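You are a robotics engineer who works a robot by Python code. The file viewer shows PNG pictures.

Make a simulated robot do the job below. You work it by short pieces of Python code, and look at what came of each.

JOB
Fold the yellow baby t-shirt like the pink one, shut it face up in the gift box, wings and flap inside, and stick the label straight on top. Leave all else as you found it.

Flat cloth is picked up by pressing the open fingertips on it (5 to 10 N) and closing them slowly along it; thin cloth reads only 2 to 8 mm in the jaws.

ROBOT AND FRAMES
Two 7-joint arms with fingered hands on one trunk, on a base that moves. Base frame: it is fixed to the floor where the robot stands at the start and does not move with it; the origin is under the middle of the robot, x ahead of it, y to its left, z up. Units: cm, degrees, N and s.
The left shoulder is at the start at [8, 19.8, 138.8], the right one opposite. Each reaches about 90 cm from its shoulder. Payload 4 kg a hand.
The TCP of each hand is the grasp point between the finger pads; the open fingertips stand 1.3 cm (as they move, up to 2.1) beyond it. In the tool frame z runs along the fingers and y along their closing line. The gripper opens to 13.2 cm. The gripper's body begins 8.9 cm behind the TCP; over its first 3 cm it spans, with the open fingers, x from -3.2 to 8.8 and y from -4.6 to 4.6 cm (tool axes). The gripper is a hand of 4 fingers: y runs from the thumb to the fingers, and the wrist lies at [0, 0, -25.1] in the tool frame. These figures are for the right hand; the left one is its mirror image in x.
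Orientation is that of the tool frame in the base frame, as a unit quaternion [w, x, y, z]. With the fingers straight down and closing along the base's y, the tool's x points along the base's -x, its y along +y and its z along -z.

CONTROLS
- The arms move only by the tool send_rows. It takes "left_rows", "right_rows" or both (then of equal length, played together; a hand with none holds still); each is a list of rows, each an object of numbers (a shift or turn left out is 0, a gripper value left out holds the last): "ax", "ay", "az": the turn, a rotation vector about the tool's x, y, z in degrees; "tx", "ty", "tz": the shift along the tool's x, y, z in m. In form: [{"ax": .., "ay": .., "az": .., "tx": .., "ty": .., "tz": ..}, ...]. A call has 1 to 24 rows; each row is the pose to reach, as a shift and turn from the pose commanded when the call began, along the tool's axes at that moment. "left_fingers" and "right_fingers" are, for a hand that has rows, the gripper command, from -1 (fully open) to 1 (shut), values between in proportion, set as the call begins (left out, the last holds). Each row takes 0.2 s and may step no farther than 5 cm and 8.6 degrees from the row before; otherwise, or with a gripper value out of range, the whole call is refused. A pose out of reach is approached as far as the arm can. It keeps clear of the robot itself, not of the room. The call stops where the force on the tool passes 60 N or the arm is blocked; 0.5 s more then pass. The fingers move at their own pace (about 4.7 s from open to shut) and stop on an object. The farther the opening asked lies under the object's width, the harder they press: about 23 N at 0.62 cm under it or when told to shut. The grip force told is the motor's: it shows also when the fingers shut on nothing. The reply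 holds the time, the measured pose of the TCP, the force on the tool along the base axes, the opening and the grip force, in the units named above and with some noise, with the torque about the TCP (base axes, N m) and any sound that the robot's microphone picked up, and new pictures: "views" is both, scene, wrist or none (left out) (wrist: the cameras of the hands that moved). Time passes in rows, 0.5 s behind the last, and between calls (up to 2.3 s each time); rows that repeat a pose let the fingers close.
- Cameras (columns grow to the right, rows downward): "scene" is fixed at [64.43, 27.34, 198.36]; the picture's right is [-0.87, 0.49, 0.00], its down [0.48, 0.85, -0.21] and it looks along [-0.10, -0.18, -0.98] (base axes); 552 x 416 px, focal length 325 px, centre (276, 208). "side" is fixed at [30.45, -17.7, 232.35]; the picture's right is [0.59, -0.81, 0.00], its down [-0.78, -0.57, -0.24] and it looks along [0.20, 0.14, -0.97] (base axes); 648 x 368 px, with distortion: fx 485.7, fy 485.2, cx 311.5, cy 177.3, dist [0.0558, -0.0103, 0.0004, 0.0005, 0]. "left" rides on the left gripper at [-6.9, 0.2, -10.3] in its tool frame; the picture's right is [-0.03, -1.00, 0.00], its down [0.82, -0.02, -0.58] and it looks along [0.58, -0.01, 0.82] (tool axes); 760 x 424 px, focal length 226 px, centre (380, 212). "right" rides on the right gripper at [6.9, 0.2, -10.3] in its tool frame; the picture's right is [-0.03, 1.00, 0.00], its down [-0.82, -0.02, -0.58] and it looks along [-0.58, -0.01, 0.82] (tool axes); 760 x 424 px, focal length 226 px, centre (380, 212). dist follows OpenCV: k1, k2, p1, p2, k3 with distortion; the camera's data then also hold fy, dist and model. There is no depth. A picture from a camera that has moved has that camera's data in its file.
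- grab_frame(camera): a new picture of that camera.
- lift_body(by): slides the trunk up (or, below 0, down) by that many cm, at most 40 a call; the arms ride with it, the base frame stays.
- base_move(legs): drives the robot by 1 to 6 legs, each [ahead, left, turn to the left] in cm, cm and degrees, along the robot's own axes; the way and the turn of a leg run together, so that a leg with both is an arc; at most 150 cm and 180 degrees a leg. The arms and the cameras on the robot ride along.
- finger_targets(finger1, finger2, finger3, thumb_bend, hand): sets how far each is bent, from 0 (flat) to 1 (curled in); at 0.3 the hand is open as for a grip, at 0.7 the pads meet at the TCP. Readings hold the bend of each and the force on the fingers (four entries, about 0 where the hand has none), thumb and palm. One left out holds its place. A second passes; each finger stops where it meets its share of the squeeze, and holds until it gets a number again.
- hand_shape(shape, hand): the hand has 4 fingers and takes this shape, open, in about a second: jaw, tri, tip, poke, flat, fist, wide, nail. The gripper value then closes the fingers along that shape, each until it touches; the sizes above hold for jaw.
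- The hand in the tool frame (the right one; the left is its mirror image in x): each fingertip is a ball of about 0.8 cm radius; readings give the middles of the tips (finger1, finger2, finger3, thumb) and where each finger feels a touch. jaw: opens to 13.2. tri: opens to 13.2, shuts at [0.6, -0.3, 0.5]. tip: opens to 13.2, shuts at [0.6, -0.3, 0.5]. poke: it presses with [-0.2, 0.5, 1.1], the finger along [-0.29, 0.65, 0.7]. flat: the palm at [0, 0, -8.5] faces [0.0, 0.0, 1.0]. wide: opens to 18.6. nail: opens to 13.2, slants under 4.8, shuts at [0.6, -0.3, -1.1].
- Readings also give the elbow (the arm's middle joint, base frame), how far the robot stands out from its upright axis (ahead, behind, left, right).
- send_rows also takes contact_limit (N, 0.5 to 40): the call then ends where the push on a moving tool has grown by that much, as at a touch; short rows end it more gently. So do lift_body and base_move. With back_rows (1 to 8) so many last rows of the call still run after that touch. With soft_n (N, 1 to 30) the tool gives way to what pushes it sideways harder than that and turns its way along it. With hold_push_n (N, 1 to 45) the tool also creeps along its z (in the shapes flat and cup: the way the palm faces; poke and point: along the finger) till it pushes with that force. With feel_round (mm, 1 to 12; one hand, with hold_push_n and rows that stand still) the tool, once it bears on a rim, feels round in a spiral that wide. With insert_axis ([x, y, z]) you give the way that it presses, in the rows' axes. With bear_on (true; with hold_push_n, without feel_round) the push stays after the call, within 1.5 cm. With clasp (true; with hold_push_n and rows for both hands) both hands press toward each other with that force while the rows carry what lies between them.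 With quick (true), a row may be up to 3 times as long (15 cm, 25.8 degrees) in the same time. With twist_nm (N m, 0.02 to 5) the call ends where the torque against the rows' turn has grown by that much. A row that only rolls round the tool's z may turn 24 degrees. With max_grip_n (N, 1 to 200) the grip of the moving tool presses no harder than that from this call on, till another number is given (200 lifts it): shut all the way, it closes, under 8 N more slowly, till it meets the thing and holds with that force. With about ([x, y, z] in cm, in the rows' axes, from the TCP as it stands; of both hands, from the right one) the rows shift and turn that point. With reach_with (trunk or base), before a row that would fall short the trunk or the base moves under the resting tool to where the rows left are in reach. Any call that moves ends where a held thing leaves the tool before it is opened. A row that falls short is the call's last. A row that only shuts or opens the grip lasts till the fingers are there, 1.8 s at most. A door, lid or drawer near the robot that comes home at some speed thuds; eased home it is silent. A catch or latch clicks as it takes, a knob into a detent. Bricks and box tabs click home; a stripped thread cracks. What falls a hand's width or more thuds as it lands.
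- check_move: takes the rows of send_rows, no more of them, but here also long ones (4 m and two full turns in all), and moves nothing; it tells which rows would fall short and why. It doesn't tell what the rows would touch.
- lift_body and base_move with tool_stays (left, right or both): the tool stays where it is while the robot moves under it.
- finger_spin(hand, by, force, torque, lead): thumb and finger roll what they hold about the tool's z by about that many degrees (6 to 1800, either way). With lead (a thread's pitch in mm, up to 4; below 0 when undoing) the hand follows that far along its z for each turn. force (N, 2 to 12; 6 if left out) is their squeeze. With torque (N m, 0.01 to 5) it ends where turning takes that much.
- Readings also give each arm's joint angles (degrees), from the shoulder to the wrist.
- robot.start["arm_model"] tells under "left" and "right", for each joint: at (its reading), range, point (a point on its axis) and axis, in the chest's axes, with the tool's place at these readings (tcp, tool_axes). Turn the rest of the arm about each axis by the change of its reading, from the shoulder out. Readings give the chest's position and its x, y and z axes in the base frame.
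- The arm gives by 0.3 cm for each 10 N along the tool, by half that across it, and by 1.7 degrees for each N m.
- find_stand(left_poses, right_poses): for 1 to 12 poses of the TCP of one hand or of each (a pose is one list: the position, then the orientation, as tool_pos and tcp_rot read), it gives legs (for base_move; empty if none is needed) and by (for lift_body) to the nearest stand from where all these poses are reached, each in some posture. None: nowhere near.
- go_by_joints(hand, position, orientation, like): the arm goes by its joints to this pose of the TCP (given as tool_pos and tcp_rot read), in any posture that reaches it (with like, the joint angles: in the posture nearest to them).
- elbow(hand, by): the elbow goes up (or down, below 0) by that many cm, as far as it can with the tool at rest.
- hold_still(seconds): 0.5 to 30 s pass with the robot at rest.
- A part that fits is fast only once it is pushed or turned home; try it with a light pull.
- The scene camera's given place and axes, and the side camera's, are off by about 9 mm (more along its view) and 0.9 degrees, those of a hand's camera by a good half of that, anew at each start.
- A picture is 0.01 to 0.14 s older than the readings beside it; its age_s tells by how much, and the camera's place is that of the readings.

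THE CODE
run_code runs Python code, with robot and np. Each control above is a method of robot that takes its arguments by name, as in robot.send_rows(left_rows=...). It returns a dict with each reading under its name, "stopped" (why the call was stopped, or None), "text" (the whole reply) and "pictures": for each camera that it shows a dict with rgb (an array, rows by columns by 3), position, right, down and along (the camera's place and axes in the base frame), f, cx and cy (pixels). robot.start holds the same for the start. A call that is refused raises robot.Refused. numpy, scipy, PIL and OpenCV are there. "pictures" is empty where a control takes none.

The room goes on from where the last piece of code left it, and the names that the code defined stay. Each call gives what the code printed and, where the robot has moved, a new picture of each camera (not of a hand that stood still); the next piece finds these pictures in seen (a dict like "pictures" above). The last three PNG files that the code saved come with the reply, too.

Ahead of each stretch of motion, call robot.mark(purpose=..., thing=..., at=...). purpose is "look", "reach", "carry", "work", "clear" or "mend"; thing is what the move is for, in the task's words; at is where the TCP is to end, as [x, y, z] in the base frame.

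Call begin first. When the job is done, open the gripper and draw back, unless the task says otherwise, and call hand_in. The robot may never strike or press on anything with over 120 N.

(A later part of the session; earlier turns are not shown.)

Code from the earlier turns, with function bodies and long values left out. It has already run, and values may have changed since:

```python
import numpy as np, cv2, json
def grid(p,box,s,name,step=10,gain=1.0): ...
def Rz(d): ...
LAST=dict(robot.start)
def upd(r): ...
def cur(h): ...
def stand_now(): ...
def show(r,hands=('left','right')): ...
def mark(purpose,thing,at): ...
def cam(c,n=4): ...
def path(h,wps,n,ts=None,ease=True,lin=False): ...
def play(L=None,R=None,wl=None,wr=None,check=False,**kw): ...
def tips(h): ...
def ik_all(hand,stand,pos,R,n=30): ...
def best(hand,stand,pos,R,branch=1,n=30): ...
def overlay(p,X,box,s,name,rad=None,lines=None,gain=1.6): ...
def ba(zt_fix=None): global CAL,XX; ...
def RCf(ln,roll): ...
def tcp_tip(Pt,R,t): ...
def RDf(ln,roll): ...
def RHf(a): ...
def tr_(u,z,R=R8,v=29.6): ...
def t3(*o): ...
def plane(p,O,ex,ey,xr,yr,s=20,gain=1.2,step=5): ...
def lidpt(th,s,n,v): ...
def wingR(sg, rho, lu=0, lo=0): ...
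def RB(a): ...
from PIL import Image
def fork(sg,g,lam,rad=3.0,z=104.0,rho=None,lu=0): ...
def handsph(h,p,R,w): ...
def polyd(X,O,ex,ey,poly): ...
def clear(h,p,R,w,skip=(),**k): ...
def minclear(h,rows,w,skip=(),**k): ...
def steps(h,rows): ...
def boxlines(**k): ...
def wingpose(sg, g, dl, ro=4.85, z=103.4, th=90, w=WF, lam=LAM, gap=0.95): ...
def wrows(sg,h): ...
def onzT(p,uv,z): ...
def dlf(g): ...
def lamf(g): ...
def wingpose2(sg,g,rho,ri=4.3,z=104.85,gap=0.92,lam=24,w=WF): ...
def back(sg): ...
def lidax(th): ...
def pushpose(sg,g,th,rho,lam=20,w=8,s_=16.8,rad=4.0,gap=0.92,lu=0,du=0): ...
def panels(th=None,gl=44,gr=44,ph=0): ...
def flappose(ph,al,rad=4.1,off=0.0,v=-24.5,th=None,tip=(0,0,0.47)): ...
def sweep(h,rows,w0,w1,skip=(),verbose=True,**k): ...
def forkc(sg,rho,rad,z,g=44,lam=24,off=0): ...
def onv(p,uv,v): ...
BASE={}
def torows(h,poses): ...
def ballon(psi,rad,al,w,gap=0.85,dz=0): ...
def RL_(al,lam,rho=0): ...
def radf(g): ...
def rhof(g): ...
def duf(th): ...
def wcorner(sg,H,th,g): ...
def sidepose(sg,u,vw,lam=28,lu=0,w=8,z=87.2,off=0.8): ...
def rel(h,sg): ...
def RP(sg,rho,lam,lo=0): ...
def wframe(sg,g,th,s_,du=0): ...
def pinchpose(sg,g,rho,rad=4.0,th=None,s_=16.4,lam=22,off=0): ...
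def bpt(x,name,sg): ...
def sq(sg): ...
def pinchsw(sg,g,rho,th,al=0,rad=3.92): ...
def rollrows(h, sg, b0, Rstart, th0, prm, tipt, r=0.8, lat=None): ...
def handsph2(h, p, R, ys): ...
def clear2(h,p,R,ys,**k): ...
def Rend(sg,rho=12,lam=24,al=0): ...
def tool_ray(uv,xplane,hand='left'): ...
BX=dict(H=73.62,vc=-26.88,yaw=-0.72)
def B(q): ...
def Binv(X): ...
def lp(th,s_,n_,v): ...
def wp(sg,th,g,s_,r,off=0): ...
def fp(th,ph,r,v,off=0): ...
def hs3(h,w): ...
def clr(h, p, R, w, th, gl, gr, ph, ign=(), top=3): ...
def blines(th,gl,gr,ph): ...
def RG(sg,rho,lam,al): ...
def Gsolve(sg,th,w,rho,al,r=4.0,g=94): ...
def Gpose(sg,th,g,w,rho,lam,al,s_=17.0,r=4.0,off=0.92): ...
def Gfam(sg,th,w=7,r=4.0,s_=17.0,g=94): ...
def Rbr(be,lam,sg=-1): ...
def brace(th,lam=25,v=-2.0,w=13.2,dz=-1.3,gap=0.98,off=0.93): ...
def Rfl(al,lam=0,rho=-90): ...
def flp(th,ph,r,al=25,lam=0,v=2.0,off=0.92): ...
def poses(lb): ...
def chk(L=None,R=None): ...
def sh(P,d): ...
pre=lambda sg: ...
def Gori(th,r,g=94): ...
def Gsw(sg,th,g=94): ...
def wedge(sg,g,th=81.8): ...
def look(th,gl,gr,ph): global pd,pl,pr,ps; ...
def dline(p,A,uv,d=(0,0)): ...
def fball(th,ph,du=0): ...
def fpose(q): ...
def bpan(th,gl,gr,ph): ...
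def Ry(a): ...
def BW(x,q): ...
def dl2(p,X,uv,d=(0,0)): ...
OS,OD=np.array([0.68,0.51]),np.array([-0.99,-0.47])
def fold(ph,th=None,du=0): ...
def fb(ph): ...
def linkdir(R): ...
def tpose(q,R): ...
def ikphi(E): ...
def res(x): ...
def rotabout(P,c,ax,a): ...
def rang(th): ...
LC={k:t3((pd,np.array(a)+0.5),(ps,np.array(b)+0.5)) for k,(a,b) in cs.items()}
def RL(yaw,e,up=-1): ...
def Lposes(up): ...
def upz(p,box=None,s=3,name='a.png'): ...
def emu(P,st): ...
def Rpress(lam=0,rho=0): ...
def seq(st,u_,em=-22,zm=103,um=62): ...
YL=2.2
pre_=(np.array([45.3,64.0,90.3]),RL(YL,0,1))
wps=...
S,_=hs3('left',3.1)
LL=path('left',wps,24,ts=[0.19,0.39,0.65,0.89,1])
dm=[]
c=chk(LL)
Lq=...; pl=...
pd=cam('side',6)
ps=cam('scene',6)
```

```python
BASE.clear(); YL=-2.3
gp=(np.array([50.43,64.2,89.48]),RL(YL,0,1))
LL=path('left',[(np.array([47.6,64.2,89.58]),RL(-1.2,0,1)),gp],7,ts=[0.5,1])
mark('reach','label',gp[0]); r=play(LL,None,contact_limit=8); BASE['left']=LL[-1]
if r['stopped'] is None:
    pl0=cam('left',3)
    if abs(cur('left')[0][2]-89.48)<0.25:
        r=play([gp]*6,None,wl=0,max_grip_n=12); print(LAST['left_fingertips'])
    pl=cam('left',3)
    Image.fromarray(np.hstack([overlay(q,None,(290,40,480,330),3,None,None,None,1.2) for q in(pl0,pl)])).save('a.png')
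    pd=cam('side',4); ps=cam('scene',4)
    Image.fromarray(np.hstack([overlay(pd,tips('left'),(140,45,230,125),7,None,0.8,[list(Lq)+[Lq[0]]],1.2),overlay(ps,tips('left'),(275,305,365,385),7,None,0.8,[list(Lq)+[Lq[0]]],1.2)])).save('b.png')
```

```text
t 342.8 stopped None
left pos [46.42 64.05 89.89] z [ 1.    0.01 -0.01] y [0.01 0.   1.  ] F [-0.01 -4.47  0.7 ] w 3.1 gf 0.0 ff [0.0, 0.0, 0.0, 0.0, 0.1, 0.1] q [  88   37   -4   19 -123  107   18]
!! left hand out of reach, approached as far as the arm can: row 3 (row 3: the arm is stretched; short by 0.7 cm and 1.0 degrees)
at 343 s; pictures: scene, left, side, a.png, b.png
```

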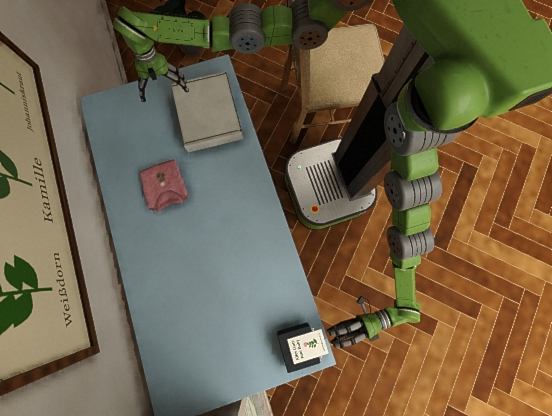

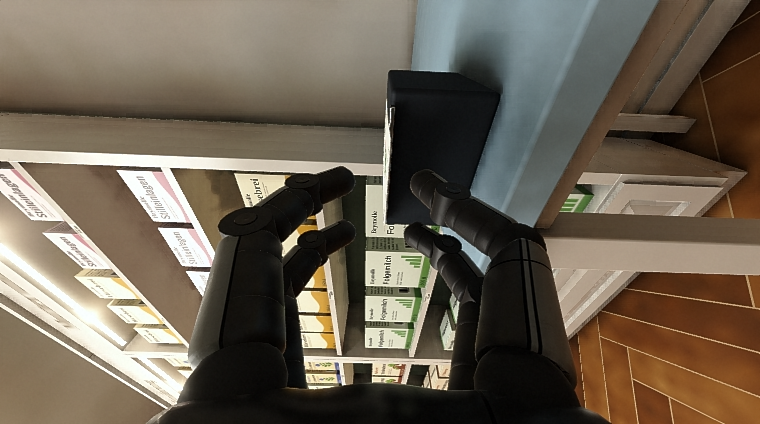

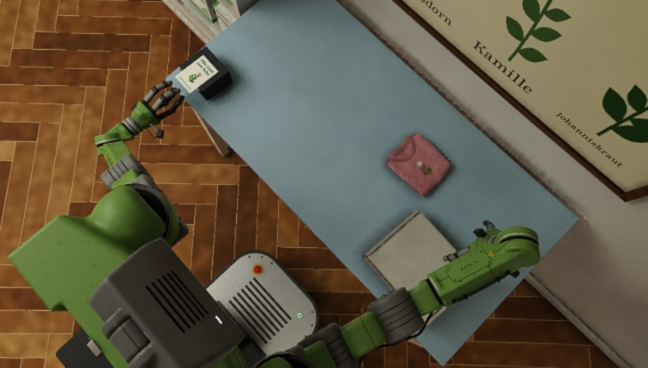

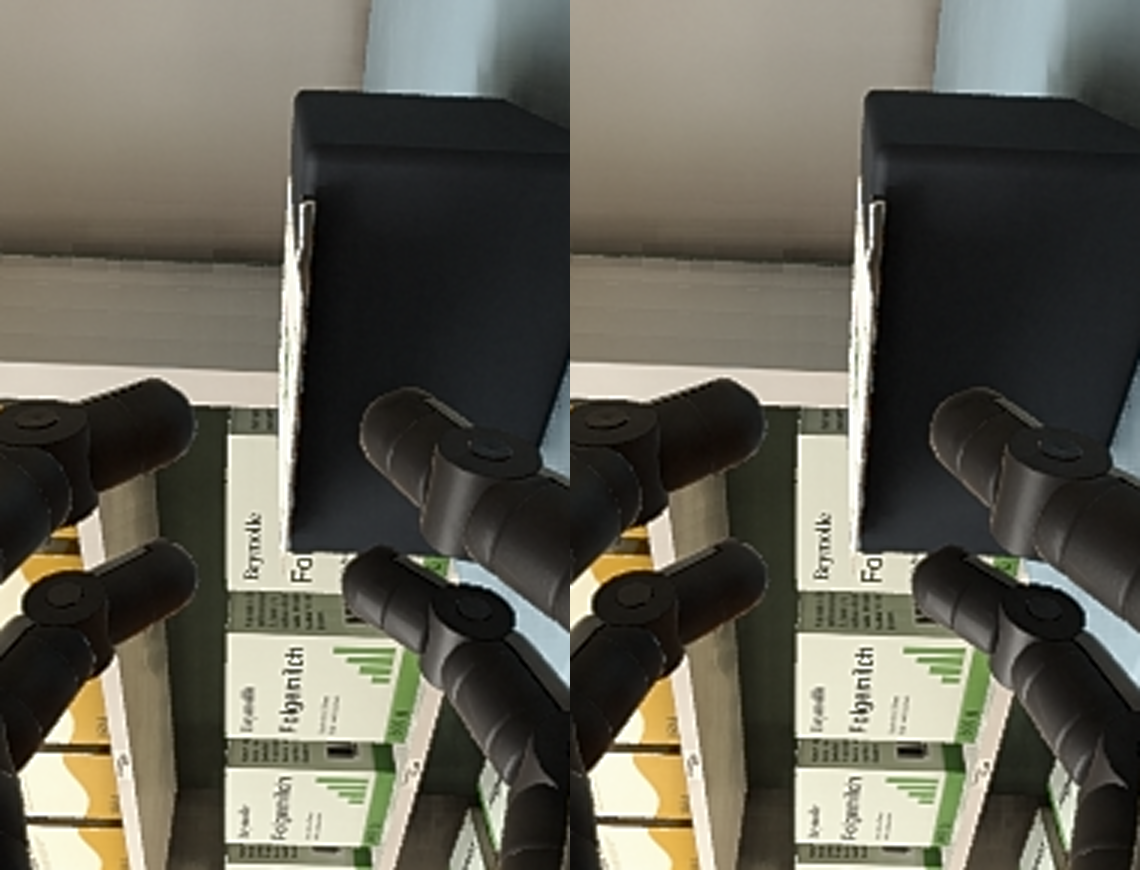

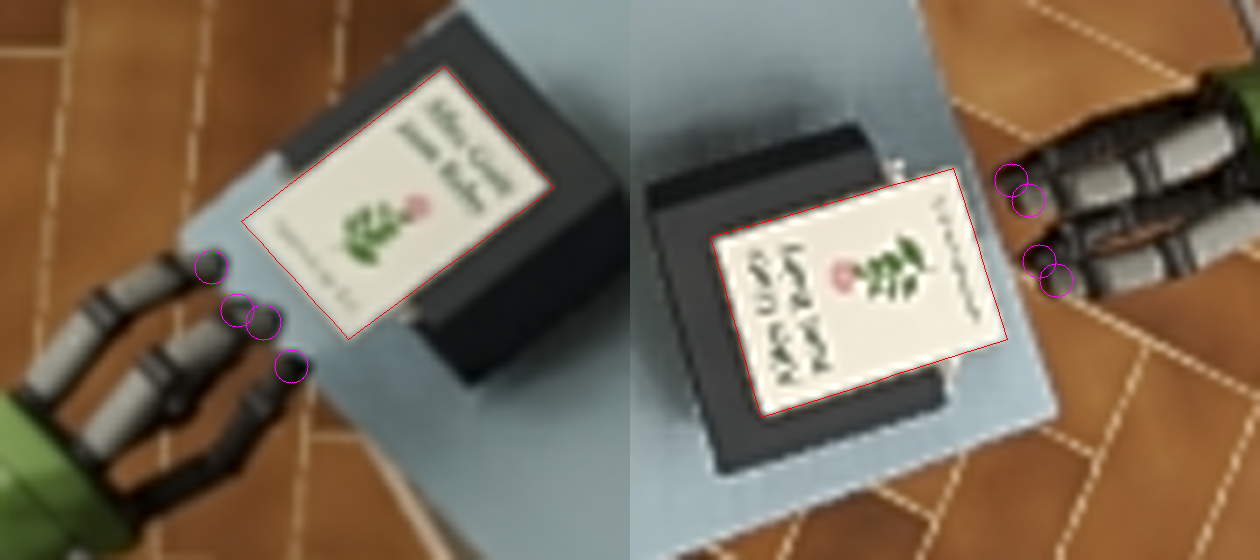

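```python
BASE.clear(); print(np.round(stand_now(),1))
mark('reach','label',gp[0])
r=upd(robot.lift_body(by=-6,tool_stays='both')); show(r); print(np.round(stand_now(),1))
LL=path('left',[gp],6); print(chk(LL).split('\n')[0], best('left',stand_now(),*gp))
```

```text
[ 11.9   0.2  -0.1 137.4]
t 347.6 stopped None
left pos [46.38 64.12 89.92] z [ 1.    0.01 -0.  ] y [ 0. -0.  1.] F [-0.56 -4.78  0.8 ] w 3.1 gf 0.0 ff [0.1, 0.0, 0.1, 0.0, 0.0, 0.0] q [  88   22    2   46 -123  106   37]
right pos [ 74.6  -31.07  99.42] z [ 0.02  0.14 -0.99] y [-1.    0.06 -0.02] F [ 1.8 -1.   0.6] w 13.15 gf 0.1 ff [0.0, 0.0, 0.0, 0.1, 0.0, 0.0] q [ 15  32  47  29 136 138 -62]
[ 11.9   0.2  -0.1 133.1]
every row is in reach (24, array([  83,   29,   -1,   38, -121,  104,   33]), array([ 22.,  39., 105.]), array([25., 65., 89.]))
at 348 s; pictures: scene, side
```

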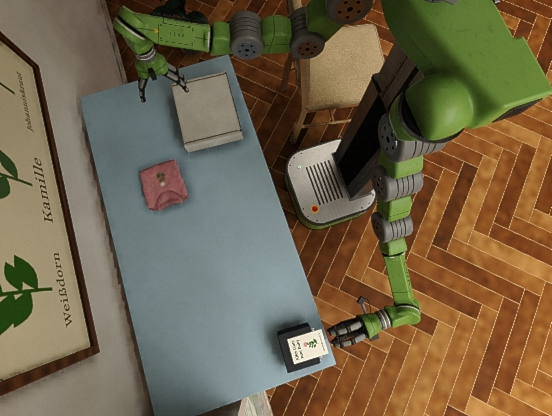

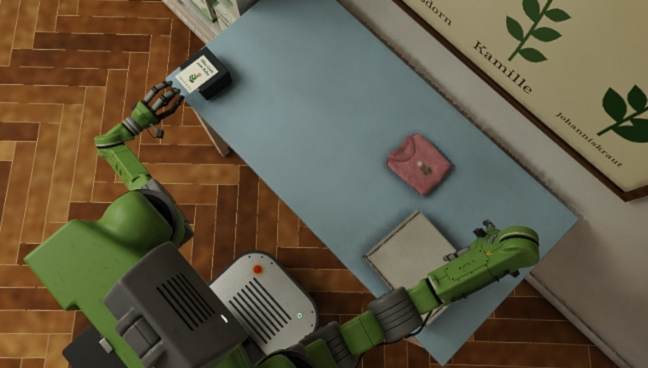

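```python
r=play(LL,None,contact_limit=8); BASE['left']=LL[-1]
pl0=cam('left',3)
if r['stopped'] is None and np.linalg.norm(cur('left')[0]-gp[0])<0.3:
    r=play([gp]*6,None,wl=0,max_grip_n=12); print(LAST['left_fingertips'])
pl=cam('left',3)
Image.fromarray(np.hstack([overlay(q,None,(290,40,480,330),3,None,None,None,1.2) for q in(pl0,pl)])).save('a.png')
pd=cam('side',4); ps=cam('scene',4)
Image.fromarray(np.hstack([overlay(pd,tips('left'),(140,45,230,125),7,None,0.8,[list(Lq)+[Lq[0]]],1.2),overlay(ps,tips('left'),(275,305,365,385),7,None,0.8,[list(Lq)+[Lq[0]]],1.2)])).save('b.png')
```

```text
t 349.7 stopped None
left pos [50.39 64.22 89.49] z [ 1.   -0.04 -0.01] y [ 0.01 -0.    1.  ] F [-1.33 -3.9   0.3 ] w 3.1 gf 0.1 ff [0.0, 0.0, 0.1, 0.0, 0.0, 0.0] q [  83   28    0   39 -120  103   34]
t 352.1 stopped None
left pos [50.45 64.23 89.45] z [ 1.   -0.04 -0.  ] y [0. 0. 1.] F [-0.69 -2.97  0.5 ] w 0.0 gf 11.9 ff [11.9, 9.6, 9.2, 0.0, 10.5, 0.0] q [  83   29   -1   38 -120  104   34]
[[-1.8, 0.73, 0.51], [1.74, 0.64, 0.48], [1.83, -0.46, 0.49], [-1.88, -0.38, 0.42]]
at 352 s; pictures: scene, left, side, a.png, b.png
```

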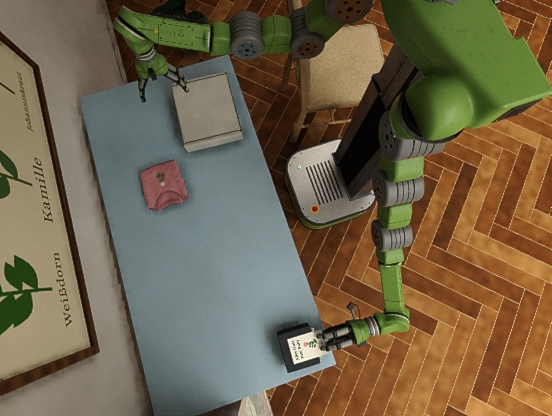

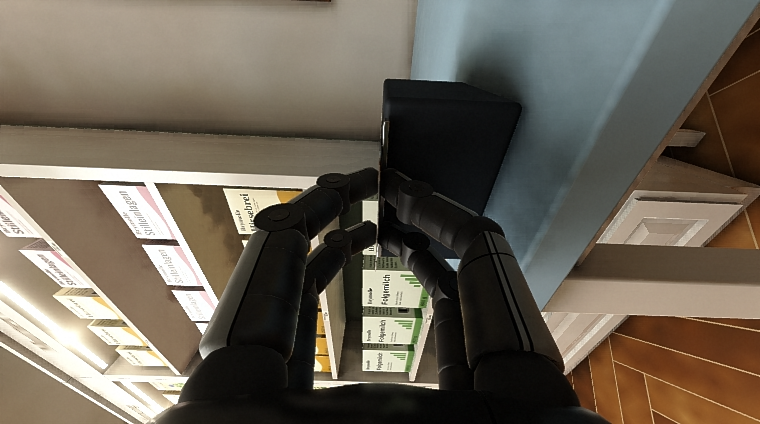

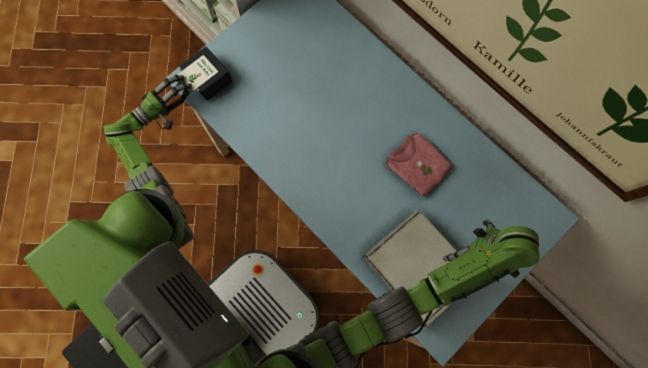

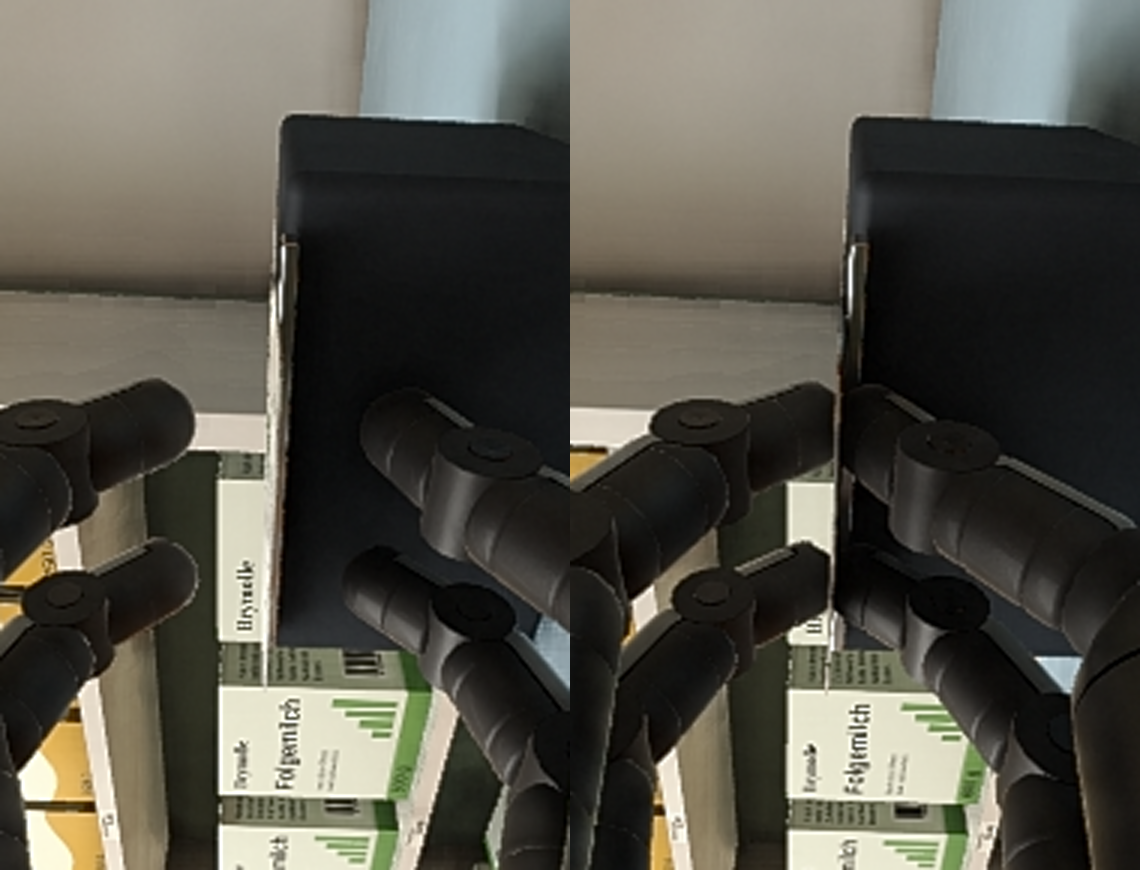

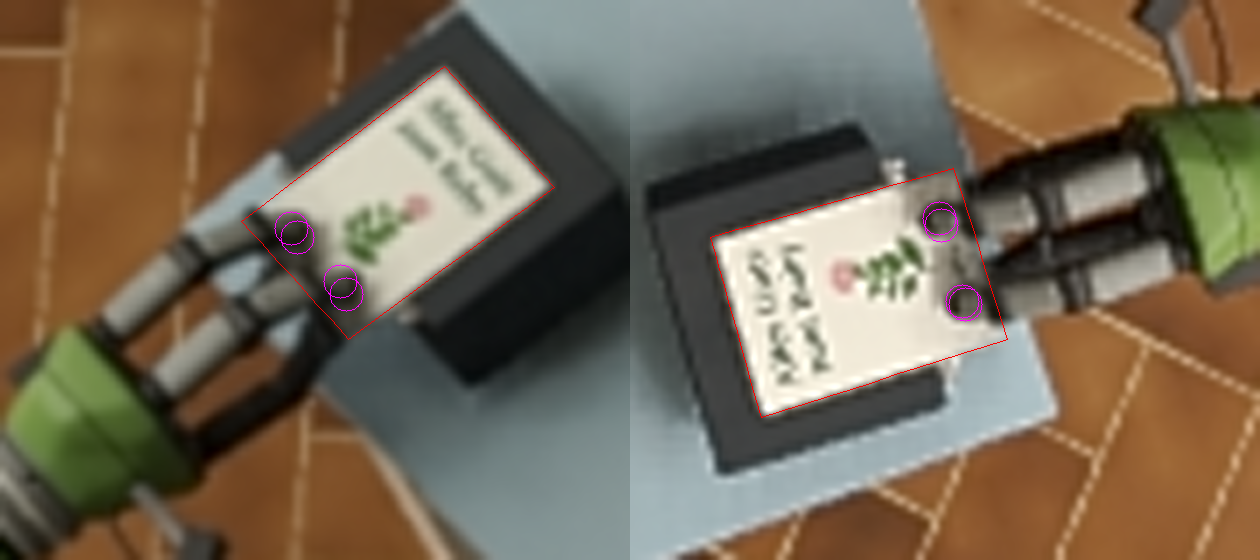

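```python
ax=Rz(YL)@np.array([0,1.,0]); cF=np.array([61.2,63.7,89.45])
LL=[sh(rotabout(gp,cF,ax,a),(0,0,z)) for a,z in((1.5,0),(3.5,0.1),(5.5,0.35),(7,0.8),(8,1.4),(8,2.2),(7,3.2),(6,4.2))]
print(LL[0][0],LL[-1][0],chk(LL).split('\n')[0])
mark('carry','label',LL[-1][0]); r=play(LL,None,contact_limit=10); print(LAST['left_fingertips'])
if r['stopped'] is None: BASE['left']=LL[-1]
else: BASE.clear()
pl=cam('left',3); pd=cam('side',4); ps=cam('scene',4)
overlay(pl,None,(290,20,530,300),4,'a.png',None,None,1.2)
Image.fromarray(np.hstack([overlay(pd,tips('left'),(140,35,230,115),7,None,0.8,[list(Lq)+[Lq[0]]],1.2),overlay(ps,tips('left'),(275,305,365,385),7,None,0.8,[list(Lq)+[Lq[0]]],1.2)])).save('b.png')
```

```text
[50.43 64.2  89.76] [50.49 64.2  94.81] every row is in reach
t 354.8 stopped None
left pos [50.52 64.2  94.76] z [ 0.99 -0.04 -0.1 ] y [0.1  0.   0.99] F [-0.02 -3.26  1.3 ] w 0.0 gf 12.4 ff [12.0, 9.7, 9.7, 0.2, 11.5, 0.1] q [  83   16   12   58 -127  102   54]
[[-1.8, 0.73, 0.51], [1.74, 0.64, 0.48], [1.83, -0.46, 0.49], [-1.88, -0.38, 0.42]]
at 355 s; pictures: scene, left, side, a.png, b.png
```

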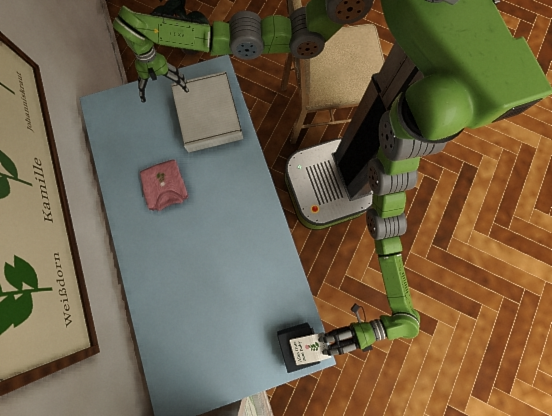

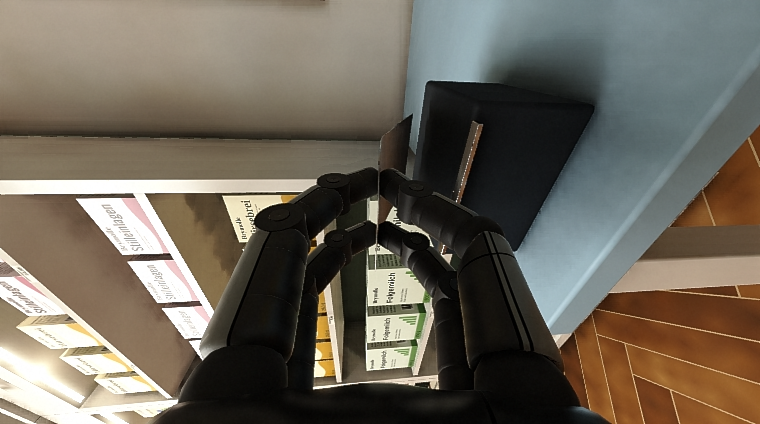

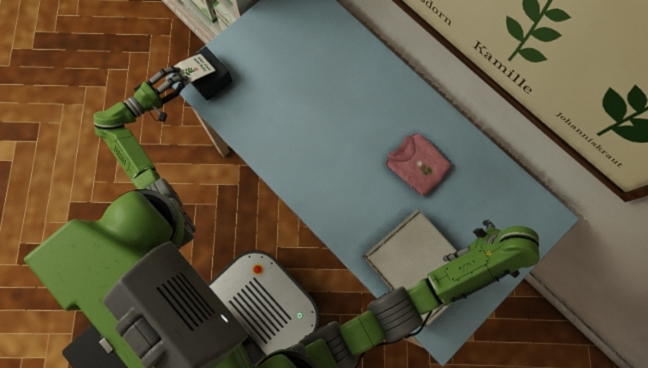

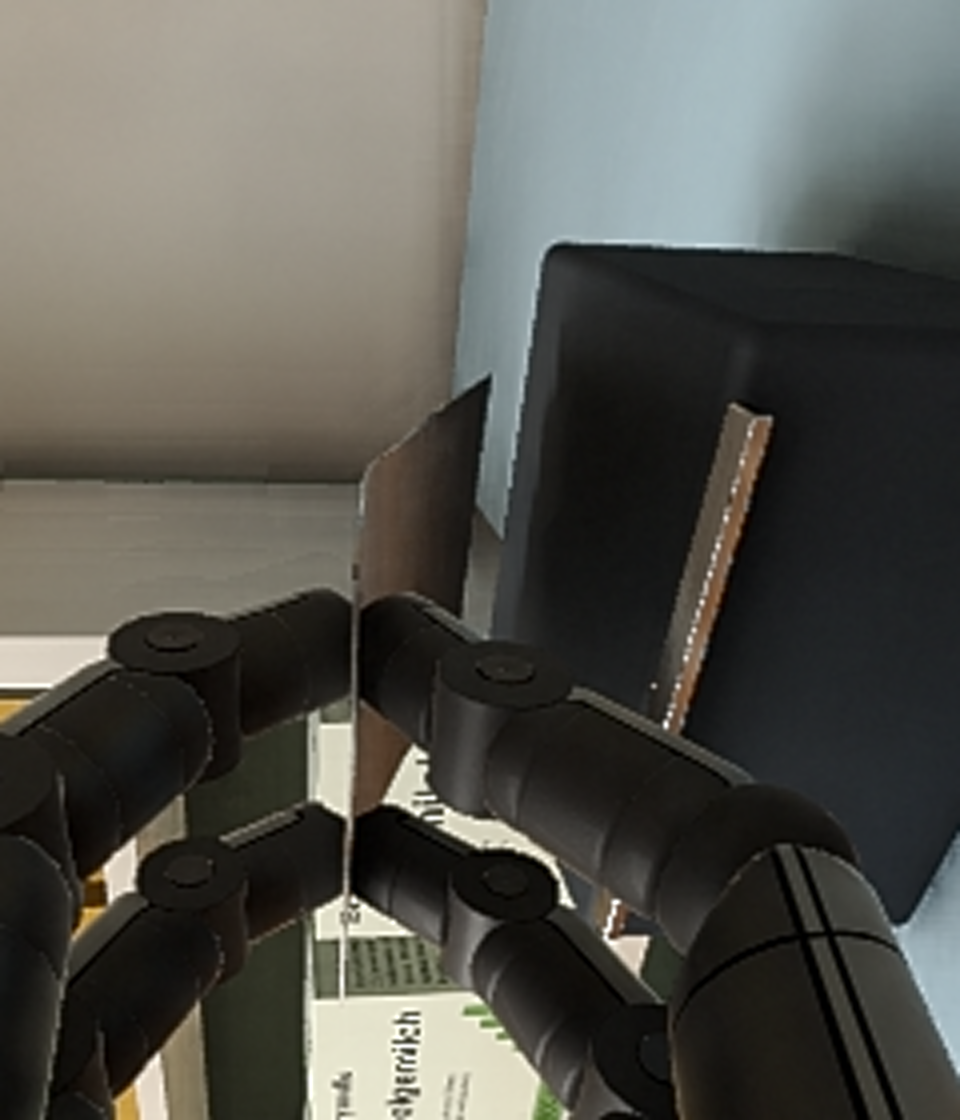

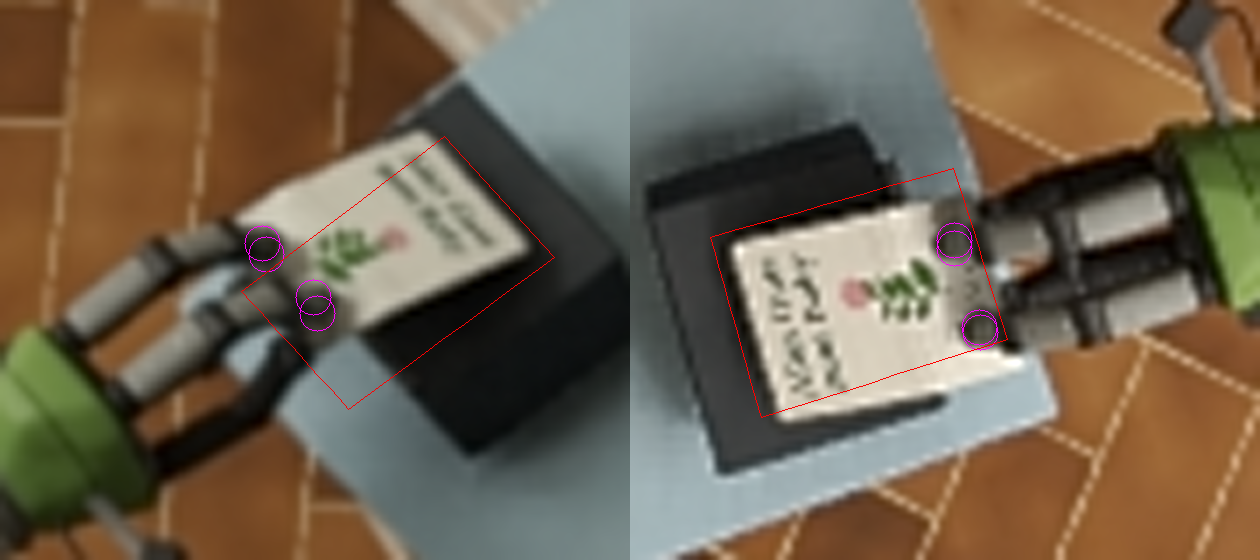

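```python
for uv in((379,163),(381.5,137.5),(398.5,123.5),(412.8,113.8)): print(uv,tool_ray(uv,-3.85))
print(tool_ray((375.5,269.5),3.85))
pr=cam('right',6); pd=cam('side',8); ps=cam('scene',8)
grid(pr,(380,0,760,260),3,'a.png',20,1.4); grid(ps,(160,60,255,160),9,'b.png',10,1.4); grid(pd,(355,200,480,330),7,'c.png',10,1.6)
```

```text
(379, 163) [-3.85  0.25 -1.51]
(381.5, 137.5) [-3.85  0.18  2.09]
(398.5, 123.5) [-3.85 -0.94  5.41]
(412.8, 113.8) [-3.85 -2.26  8.74]
[ 3.85  0.21 -0.64]
at 355 s; pictures: a.png, b.png, c.png
```

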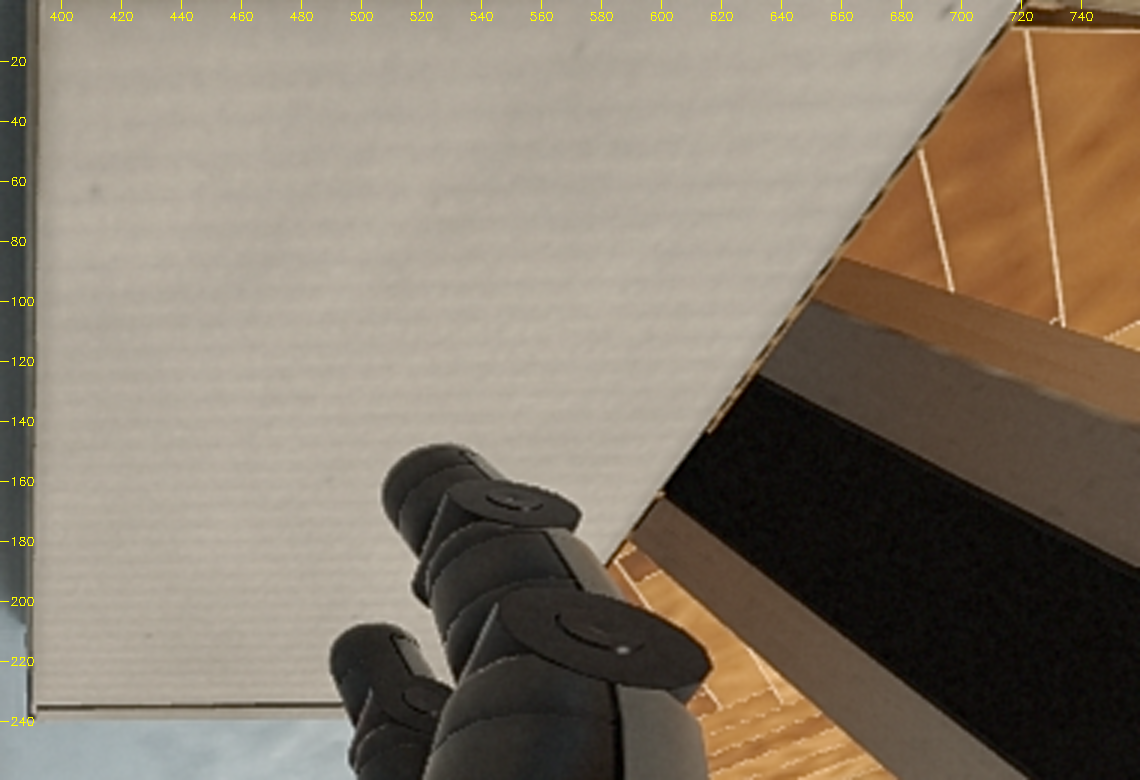

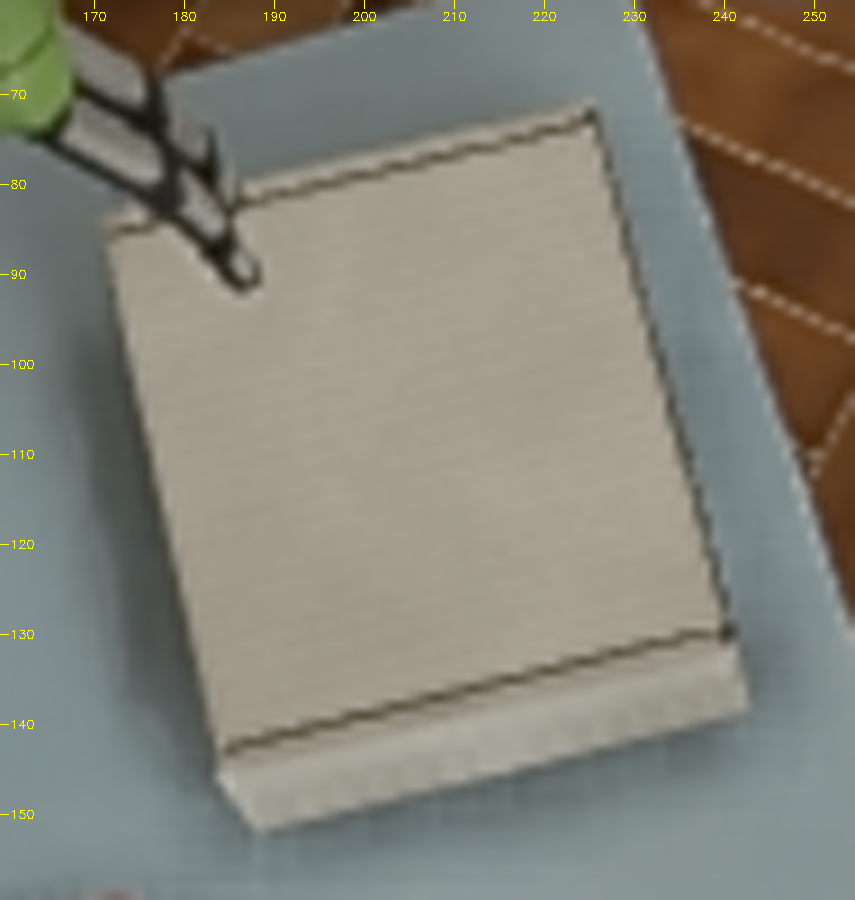

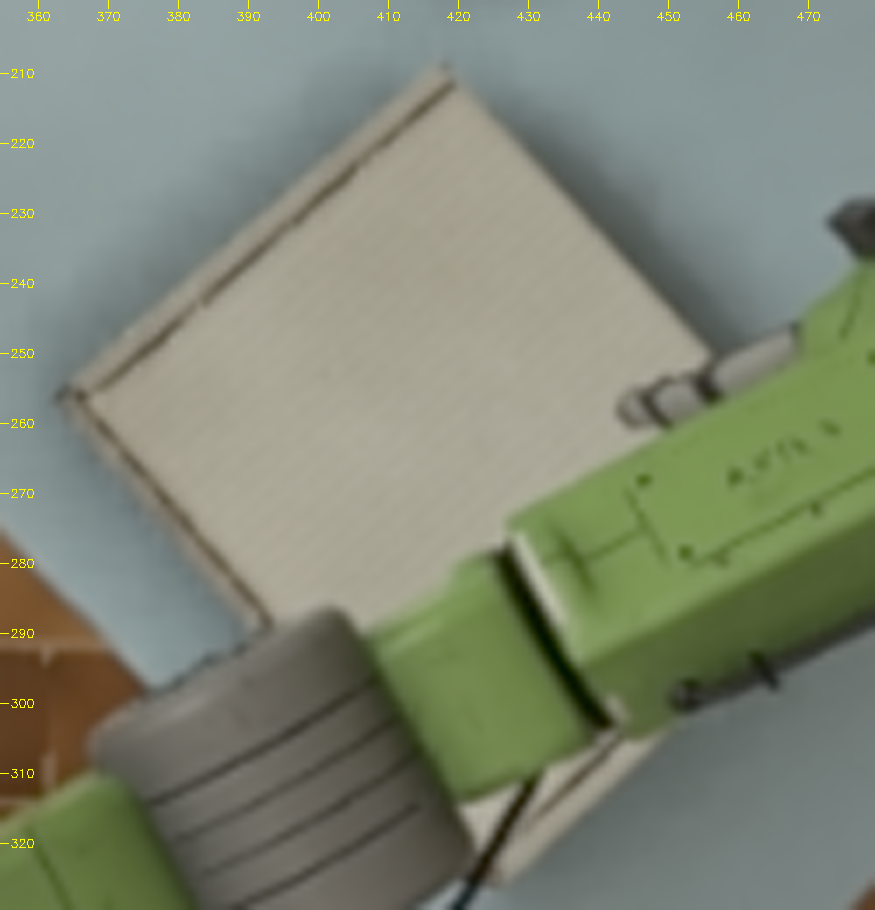

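```python
for nm,uvs in(('rear',[(388,0),(389.3,239)]),('left',[(400,239),(495,238.3)]),('front',[(718,8),(617,143)])):
    P=[onzT(pr,uv,88.5) for uv in uvs]; d=P[1]-P[0]; print(nm,P,np.degrees(np.arctan2(d[1],d[0])))
Cs=[onzT(ps,np.array(uv)-OS,88.5) for uv in((183.7,145.7),(241.2,131),(225.7,70.7),(171,83.3))]; print(Cs,np.mean(Cs,0),[round(np.degrees(np.arctan2(*(Cs[(i+1)%4]-Cs[i])[[1,0]]))%90-90,1) for i in range(4)])
Cd=[onzT(pd,np.array(uv)-OD,88.5) for uv in((418,208.5),(362.5,256.5),(426,326))]; print(Cd,(Cd[0]+Cd[2])/2,[round(np.degrees(np.arctan2(*(Cd[i+1]-Cd[i])[[1,0]]))%90-90,1) for i in range(2)])
```

```text
rear [array([ 73.6 , -39.08,  88.5 ]), array([ 74.95, -14.76,  88.5 ])] 86.8092445780174
left [array([ 73.47, -14.65,  88.5 ]), array([ 60.41, -13.82,  88.5 ])] 176.38044784597008
front [array([ 51.92, -36.76,  88.5 ]), array([ 52.57, -27.26,  88.5 ])] 86.11074683929462
[array([ 75.12, -14.73,  88.5 ]), array([ 53.58, -13.6 ,  88.5 ]), array([ 51.86, -39.13,  88.5 ]), array([ 73.06, -40.56,  88.5 ])] [ 63.41 -27.01  88.5 ] [np.float64(-3.0), np.float64(-3.9), np.float64(-3.9), np.float64(-4.5)]
[array([ 74.97, -14.94,  88.5 ]), array([ 52.92, -13.55,  88.5 ]), array([ 52.13, -39.26,  88.5 ])] [ 63.55 -27.1   88.5 ] [np.float64(-3.6), np.float64(-1.8)]
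at 355 s; pictures: none, as the robot has not moved
```

```python
BX.update(H=74.05,vc=-27.57,yaw=-3.6); UF=-4.8; LZ=0.05
def lpose(e,ahead,h,dyaw=0,dv=0):
    R=RL(BX['yaw']+dyaw,e,1); return tcp_tip(B((UF-ahead,dv,LZ+h)),R,(0,0.15,0.48)),R
def rpose(u,z,v=0): R=Rpress(0); return tcp_tip(B((u,v,LZ+0.8+z)),R,(0,0,0.5)),R
hov=lpose(15,8.8,4.9+2.6)
wps=[(np.array([52.,55,97.5]),RL(-2,-3,1)),(np.array([56.,40,100]),RL(-1,-16,1)),(np.array([60.5,22,101]),RL(0,-21,1)),(np.array([60.,2,101]),RL(-1,-5,1)),(np.array([59.8,-16,98.6]),RL(-3,10,1)),hov]
dense=path('left',wps,400,ts=[0.11,0.28,0.47,0.68,0.87,1],ease=False); P=np.array([cur('left')[0]]+[d[0] for d in dense]); Ls=np.cumsum(np.linalg.norm(np.diff(P,axis=0),axis=1)); print(Ls[-1])
wt=np.ones(24); wt[:3]=[0.35,0.65,0.9]; wt[-4:]=[0.9,0.72,0.5,0.25]; sc=np.cumsum(wt)/wt.sum()*Ls[-1]
LL=[dense[min(399,np.searchsorted(Ls,s-1e-6))] for s in sc]; LL[-1]=hov; print(steps('left',LL))
BASE.pop('right',None); rh=rpose(-2.2,8.0); RR=[cur('right')]*10+path('right',[rh],12)
print([l[:220] for l in chk(LL,RR).split('\n') if 'fingertips' not in l])
lay=lpose(28,9.5,3.05)
print([l[:220] for l in chk(LL[2::3]+[lpose(15,8.8,4.9),lay,lay,sh(lay,(-4,0,0.3)),sh(lay,(-8,6,3)),sh(lay,(-10,18,6)),sh(lay,(-10,18,6))],[rh]*8+[rh,rpose(-4.75,3),rpose(-4.75,0),rpose(-4.75,0),rpose(-4.75,0),rpose(-8,1.5),rpose(-12.5,0)]).split('\n') if 'fingertips' not in l])
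print(clr('left',*lay,0.0,0,89,89,90),clr('left',*lay,1.5,0,89,89,90))
```

```text
93.28975277367664
(np.float64(4.6), np.float64(4.61))
["left hand would fall short: row 11, 12, 13, 14, 15, 16, 17, 18, 19, 20, 21, 22, 23, 24 (row 11: the arm would meet the robot's body; short by 2.2 cm and 0.0 degrees; another posture of the arm reaches the last pose; with"]
["left hand would fall short: row 4, 5, 6, 7, 8, 9, 10, 11, 12, 13, 14, 15 (row 4: the arm would meet the robot's body; short by 8.8 cm and 0.0 degrees; another posture of the arm reaches the last pose; with reach_with the"]
[(0.33, 'lid', 'iRd'), (0.63, 'flap', 'oRm'), (0.84, 'fw', 'oRm')] [(0.06, 'lid', 'iRm'), (0.09, 'flap', 'iRm'), (0.28, 'fw', 'iRm')]
at 355 s; pictures: scene, side
```

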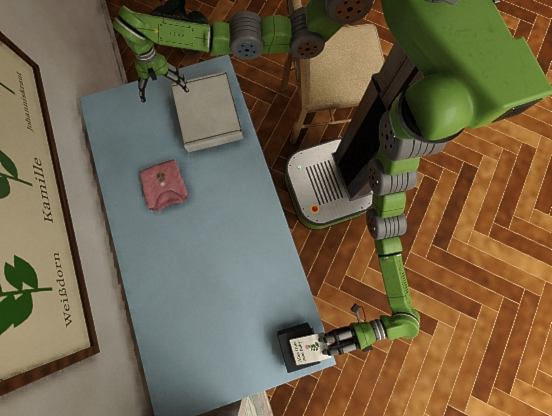

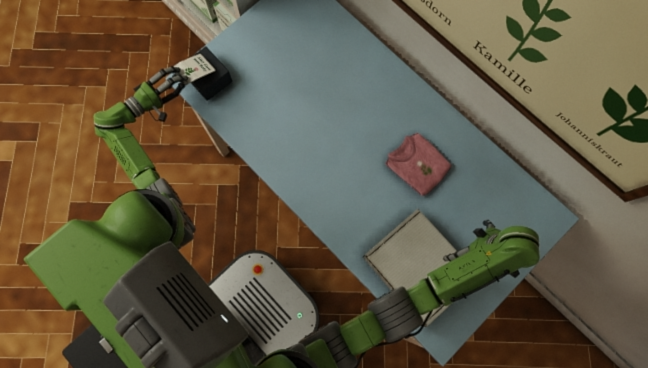

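```python
def carry(um,em,zm):
    wps=[(np.array([53.,55,97.5]),RL(-2,-4,1)),(np.array([um-7,40,zm-1]),RL(-1,em*0.8,1)),(np.array([um,21,zm]),RL(0,em,1)),(np.array([um-1.5,2,zm]),RL(-1,em*0.45,1)),(np.array([60.8,-16,99.0]),RL(-3,8,1)),hov]
    dense=path('left',wps,400,ts=[0.11,0.28,0.47,0.68,0.87,1],ease=False); P=np.array([cur('left')[0]]+[d[0] for d in dense]); Ls=np.cumsum(np.linalg.norm(np.diff(P,axis=0),axis=1))
    sc=np.cumsum(wt)/wt.sum()*Ls[-1]; L=[dense[min(399,np.searchsorted(Ls,s-1e-6))] for s in sc]; L[-1]=hov; return L
for um,em,zm in((63,-21,101),(66,-21,101),(63,-30,103),(66,-30,103),(69,-25,103),(60,-32,101)):
    L=carry(um,em,zm); wr_=np.array([p-25.1*R[:,2] for p,R in L]); k=np.argmin(np.hypot(np.maximum(0,48-wr_[:,0]),wr_[:,2]-82))
    print(um,em,zm,steps('left',L),wr_[k],[l[:150] for l in chk(L,RR).split('\n') if 'fingertips' not in l])
```

```text
63 -21 101 (np.float64(4.62), np.float64(4.72)) [39.83 18.4  92.31] ['every row is in reach']
66 -21 101 (np.float64(4.67), np.float64(4.47)) [42.18 22.96 91.86] ['every row is in reach']
63 -30 103 (np.float64(4.67), np.float64(5.95)) [40.91 22.96 90.25] ['every row is in reach']
66 -30 103 (np.float64(4.68), np.float64(5.95)) [43.89 23.2  90.23] ['every row is in reach']
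69 -25 103 (np.float64(4.77), np.float64(4.94)) [45.82 23.46 92.21] ['every row is in reach']
60 -32 101 (np.float64(4.56), np.float64(6.75)) [38.46 22.46 87.51] ['every row is in reach']
at 355 s; pictures: scene, side
```

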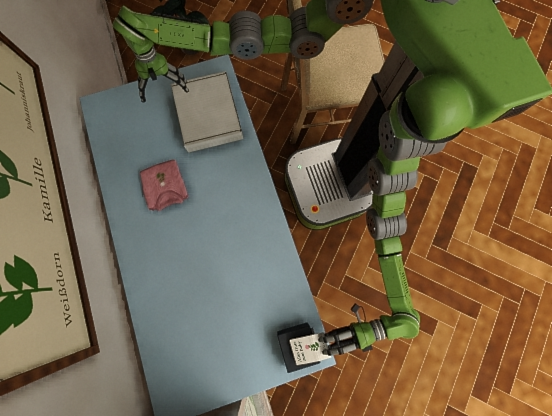

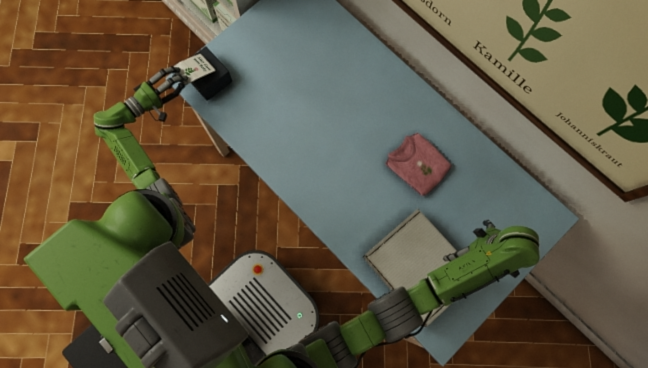

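```python
LL=carry(66,-26,102); c=chk(LL,RR); print(steps('left',LL),c.split('\n')[0])
c2=chk(LL[2::3]+[lpose(15,8.8,4.9),lay,lay,sh(lay,(-4,0,0.3)),sh(lay,(-8,6,3)),sh(lay,(-10,18,6)),sh(lay,(-10,18,6))],[rh]*8+[rh,rpose(-4.75,3),rpose(-4.75,0),rpose(-4.75,0),rpose(-4.75,0),rpose(-8,1.5),rpose(-12.5,0)])
print([l[:220] for l in c2.split('\n') if 'fingertips' not in l])
Lpts=np.array([[x_,y_,z_] for x_ in(-3.9,0,3.9) for y_,z_ in((-1.1,6.6),(-2.7,10.1))]); S,_=hs3('right',2.3); RRf=RR+[RR[-1]]*2; o=[]
for (p,R),(q,Q_) in zip(LL,RRf):
    X=p+Lpts@R.T; Y=q+S[:,:3]@Q_.T; o.append((round(X[:,2].min(),1),round(float((np.linalg.norm(X[:,None]-Y[None],axis=2)-S[:,3]).min()),1)))
print([(float(a),b) for a,b in o])
if 'short' not in c and min(b for a,b in o)>2 and min(a for a,b in o)>90.5:
    mark('carry','label',hov[0]); r=play(LL,RR,wr=2.3); BASE['left']=LL[-1]; BASE['right']=RR[-1]
    pl=cam('left',4); pr=cam('right',4); pd=cam('side',6); ps=cam('scene',6)
    tgt=[B(q) for q in((UF,3.88,LZ),(UF,-3.88,LZ),(UF-11.55,-3.88,LZ),(UF-11.55,3.88,LZ),(UF,3.88,LZ))]
    overlay(pr,None,(300,0,760,330),3,'a.png',None,[tgt],1.3); overlay(pl,None,(290,0,620,330),3,'b.png',None,[tgt],1.3); overlay(ps,tips('left'),(160,60,260,160),9,'c.png',0.8,[tgt],1.3)
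```

```text
(np.float64(4.7), np.float64(5.08)) every row is in reach
['every row is in reach']
[(91.8, 87.7), (93.1, 84.8), (95.0, 80.8), (97.0, 76.6), (99.0, 72.3), (100.7, 68.2), (102.1, 64.0), (103.1, 59.9), (103.5, 55.9), (103.8, 51.9), (103.9, 47.2), (103.9, 42.7), (103.7, 37.9), (103.1, 33.1), (102.2, 28.1), (101.1, 23.2), (99.6, 18.4), (98.1, 13.6), (96.4, 9.1), (94.8, 5.0), (93.2, 3.6), (92.1, 4.2), (91.2, 4.6), (90.8, 5.1)]
t 360.7 stopped None
left pos [ 60.09 -26.69  96.09] z [ 0.96 -0.06 -0.26] y [ 0.26 -0.02  0.97] F [-0.15 -2.57  1.  ] w 0.0 gf 11.7 ff [13.3, 8.8, 9.4, 0.0, 12.4, 0.0] q [ -70   13   27   51   83   80 -120]
right pos [ 71.82 -27.52  97.82] z [-0.01  0.   -1.  ] y [-1.    0.06  0.01] F [1.48 0.27 1.1 ] w 2.4 gf 0.0 ff [0.1, 0.0, 0.1, 0.0, 0.0, 0.0] q [  8  19  57  33 125 141 -60]
at 361 s; pictures: scene, right, left, side, a.png, b.png, c.png
```

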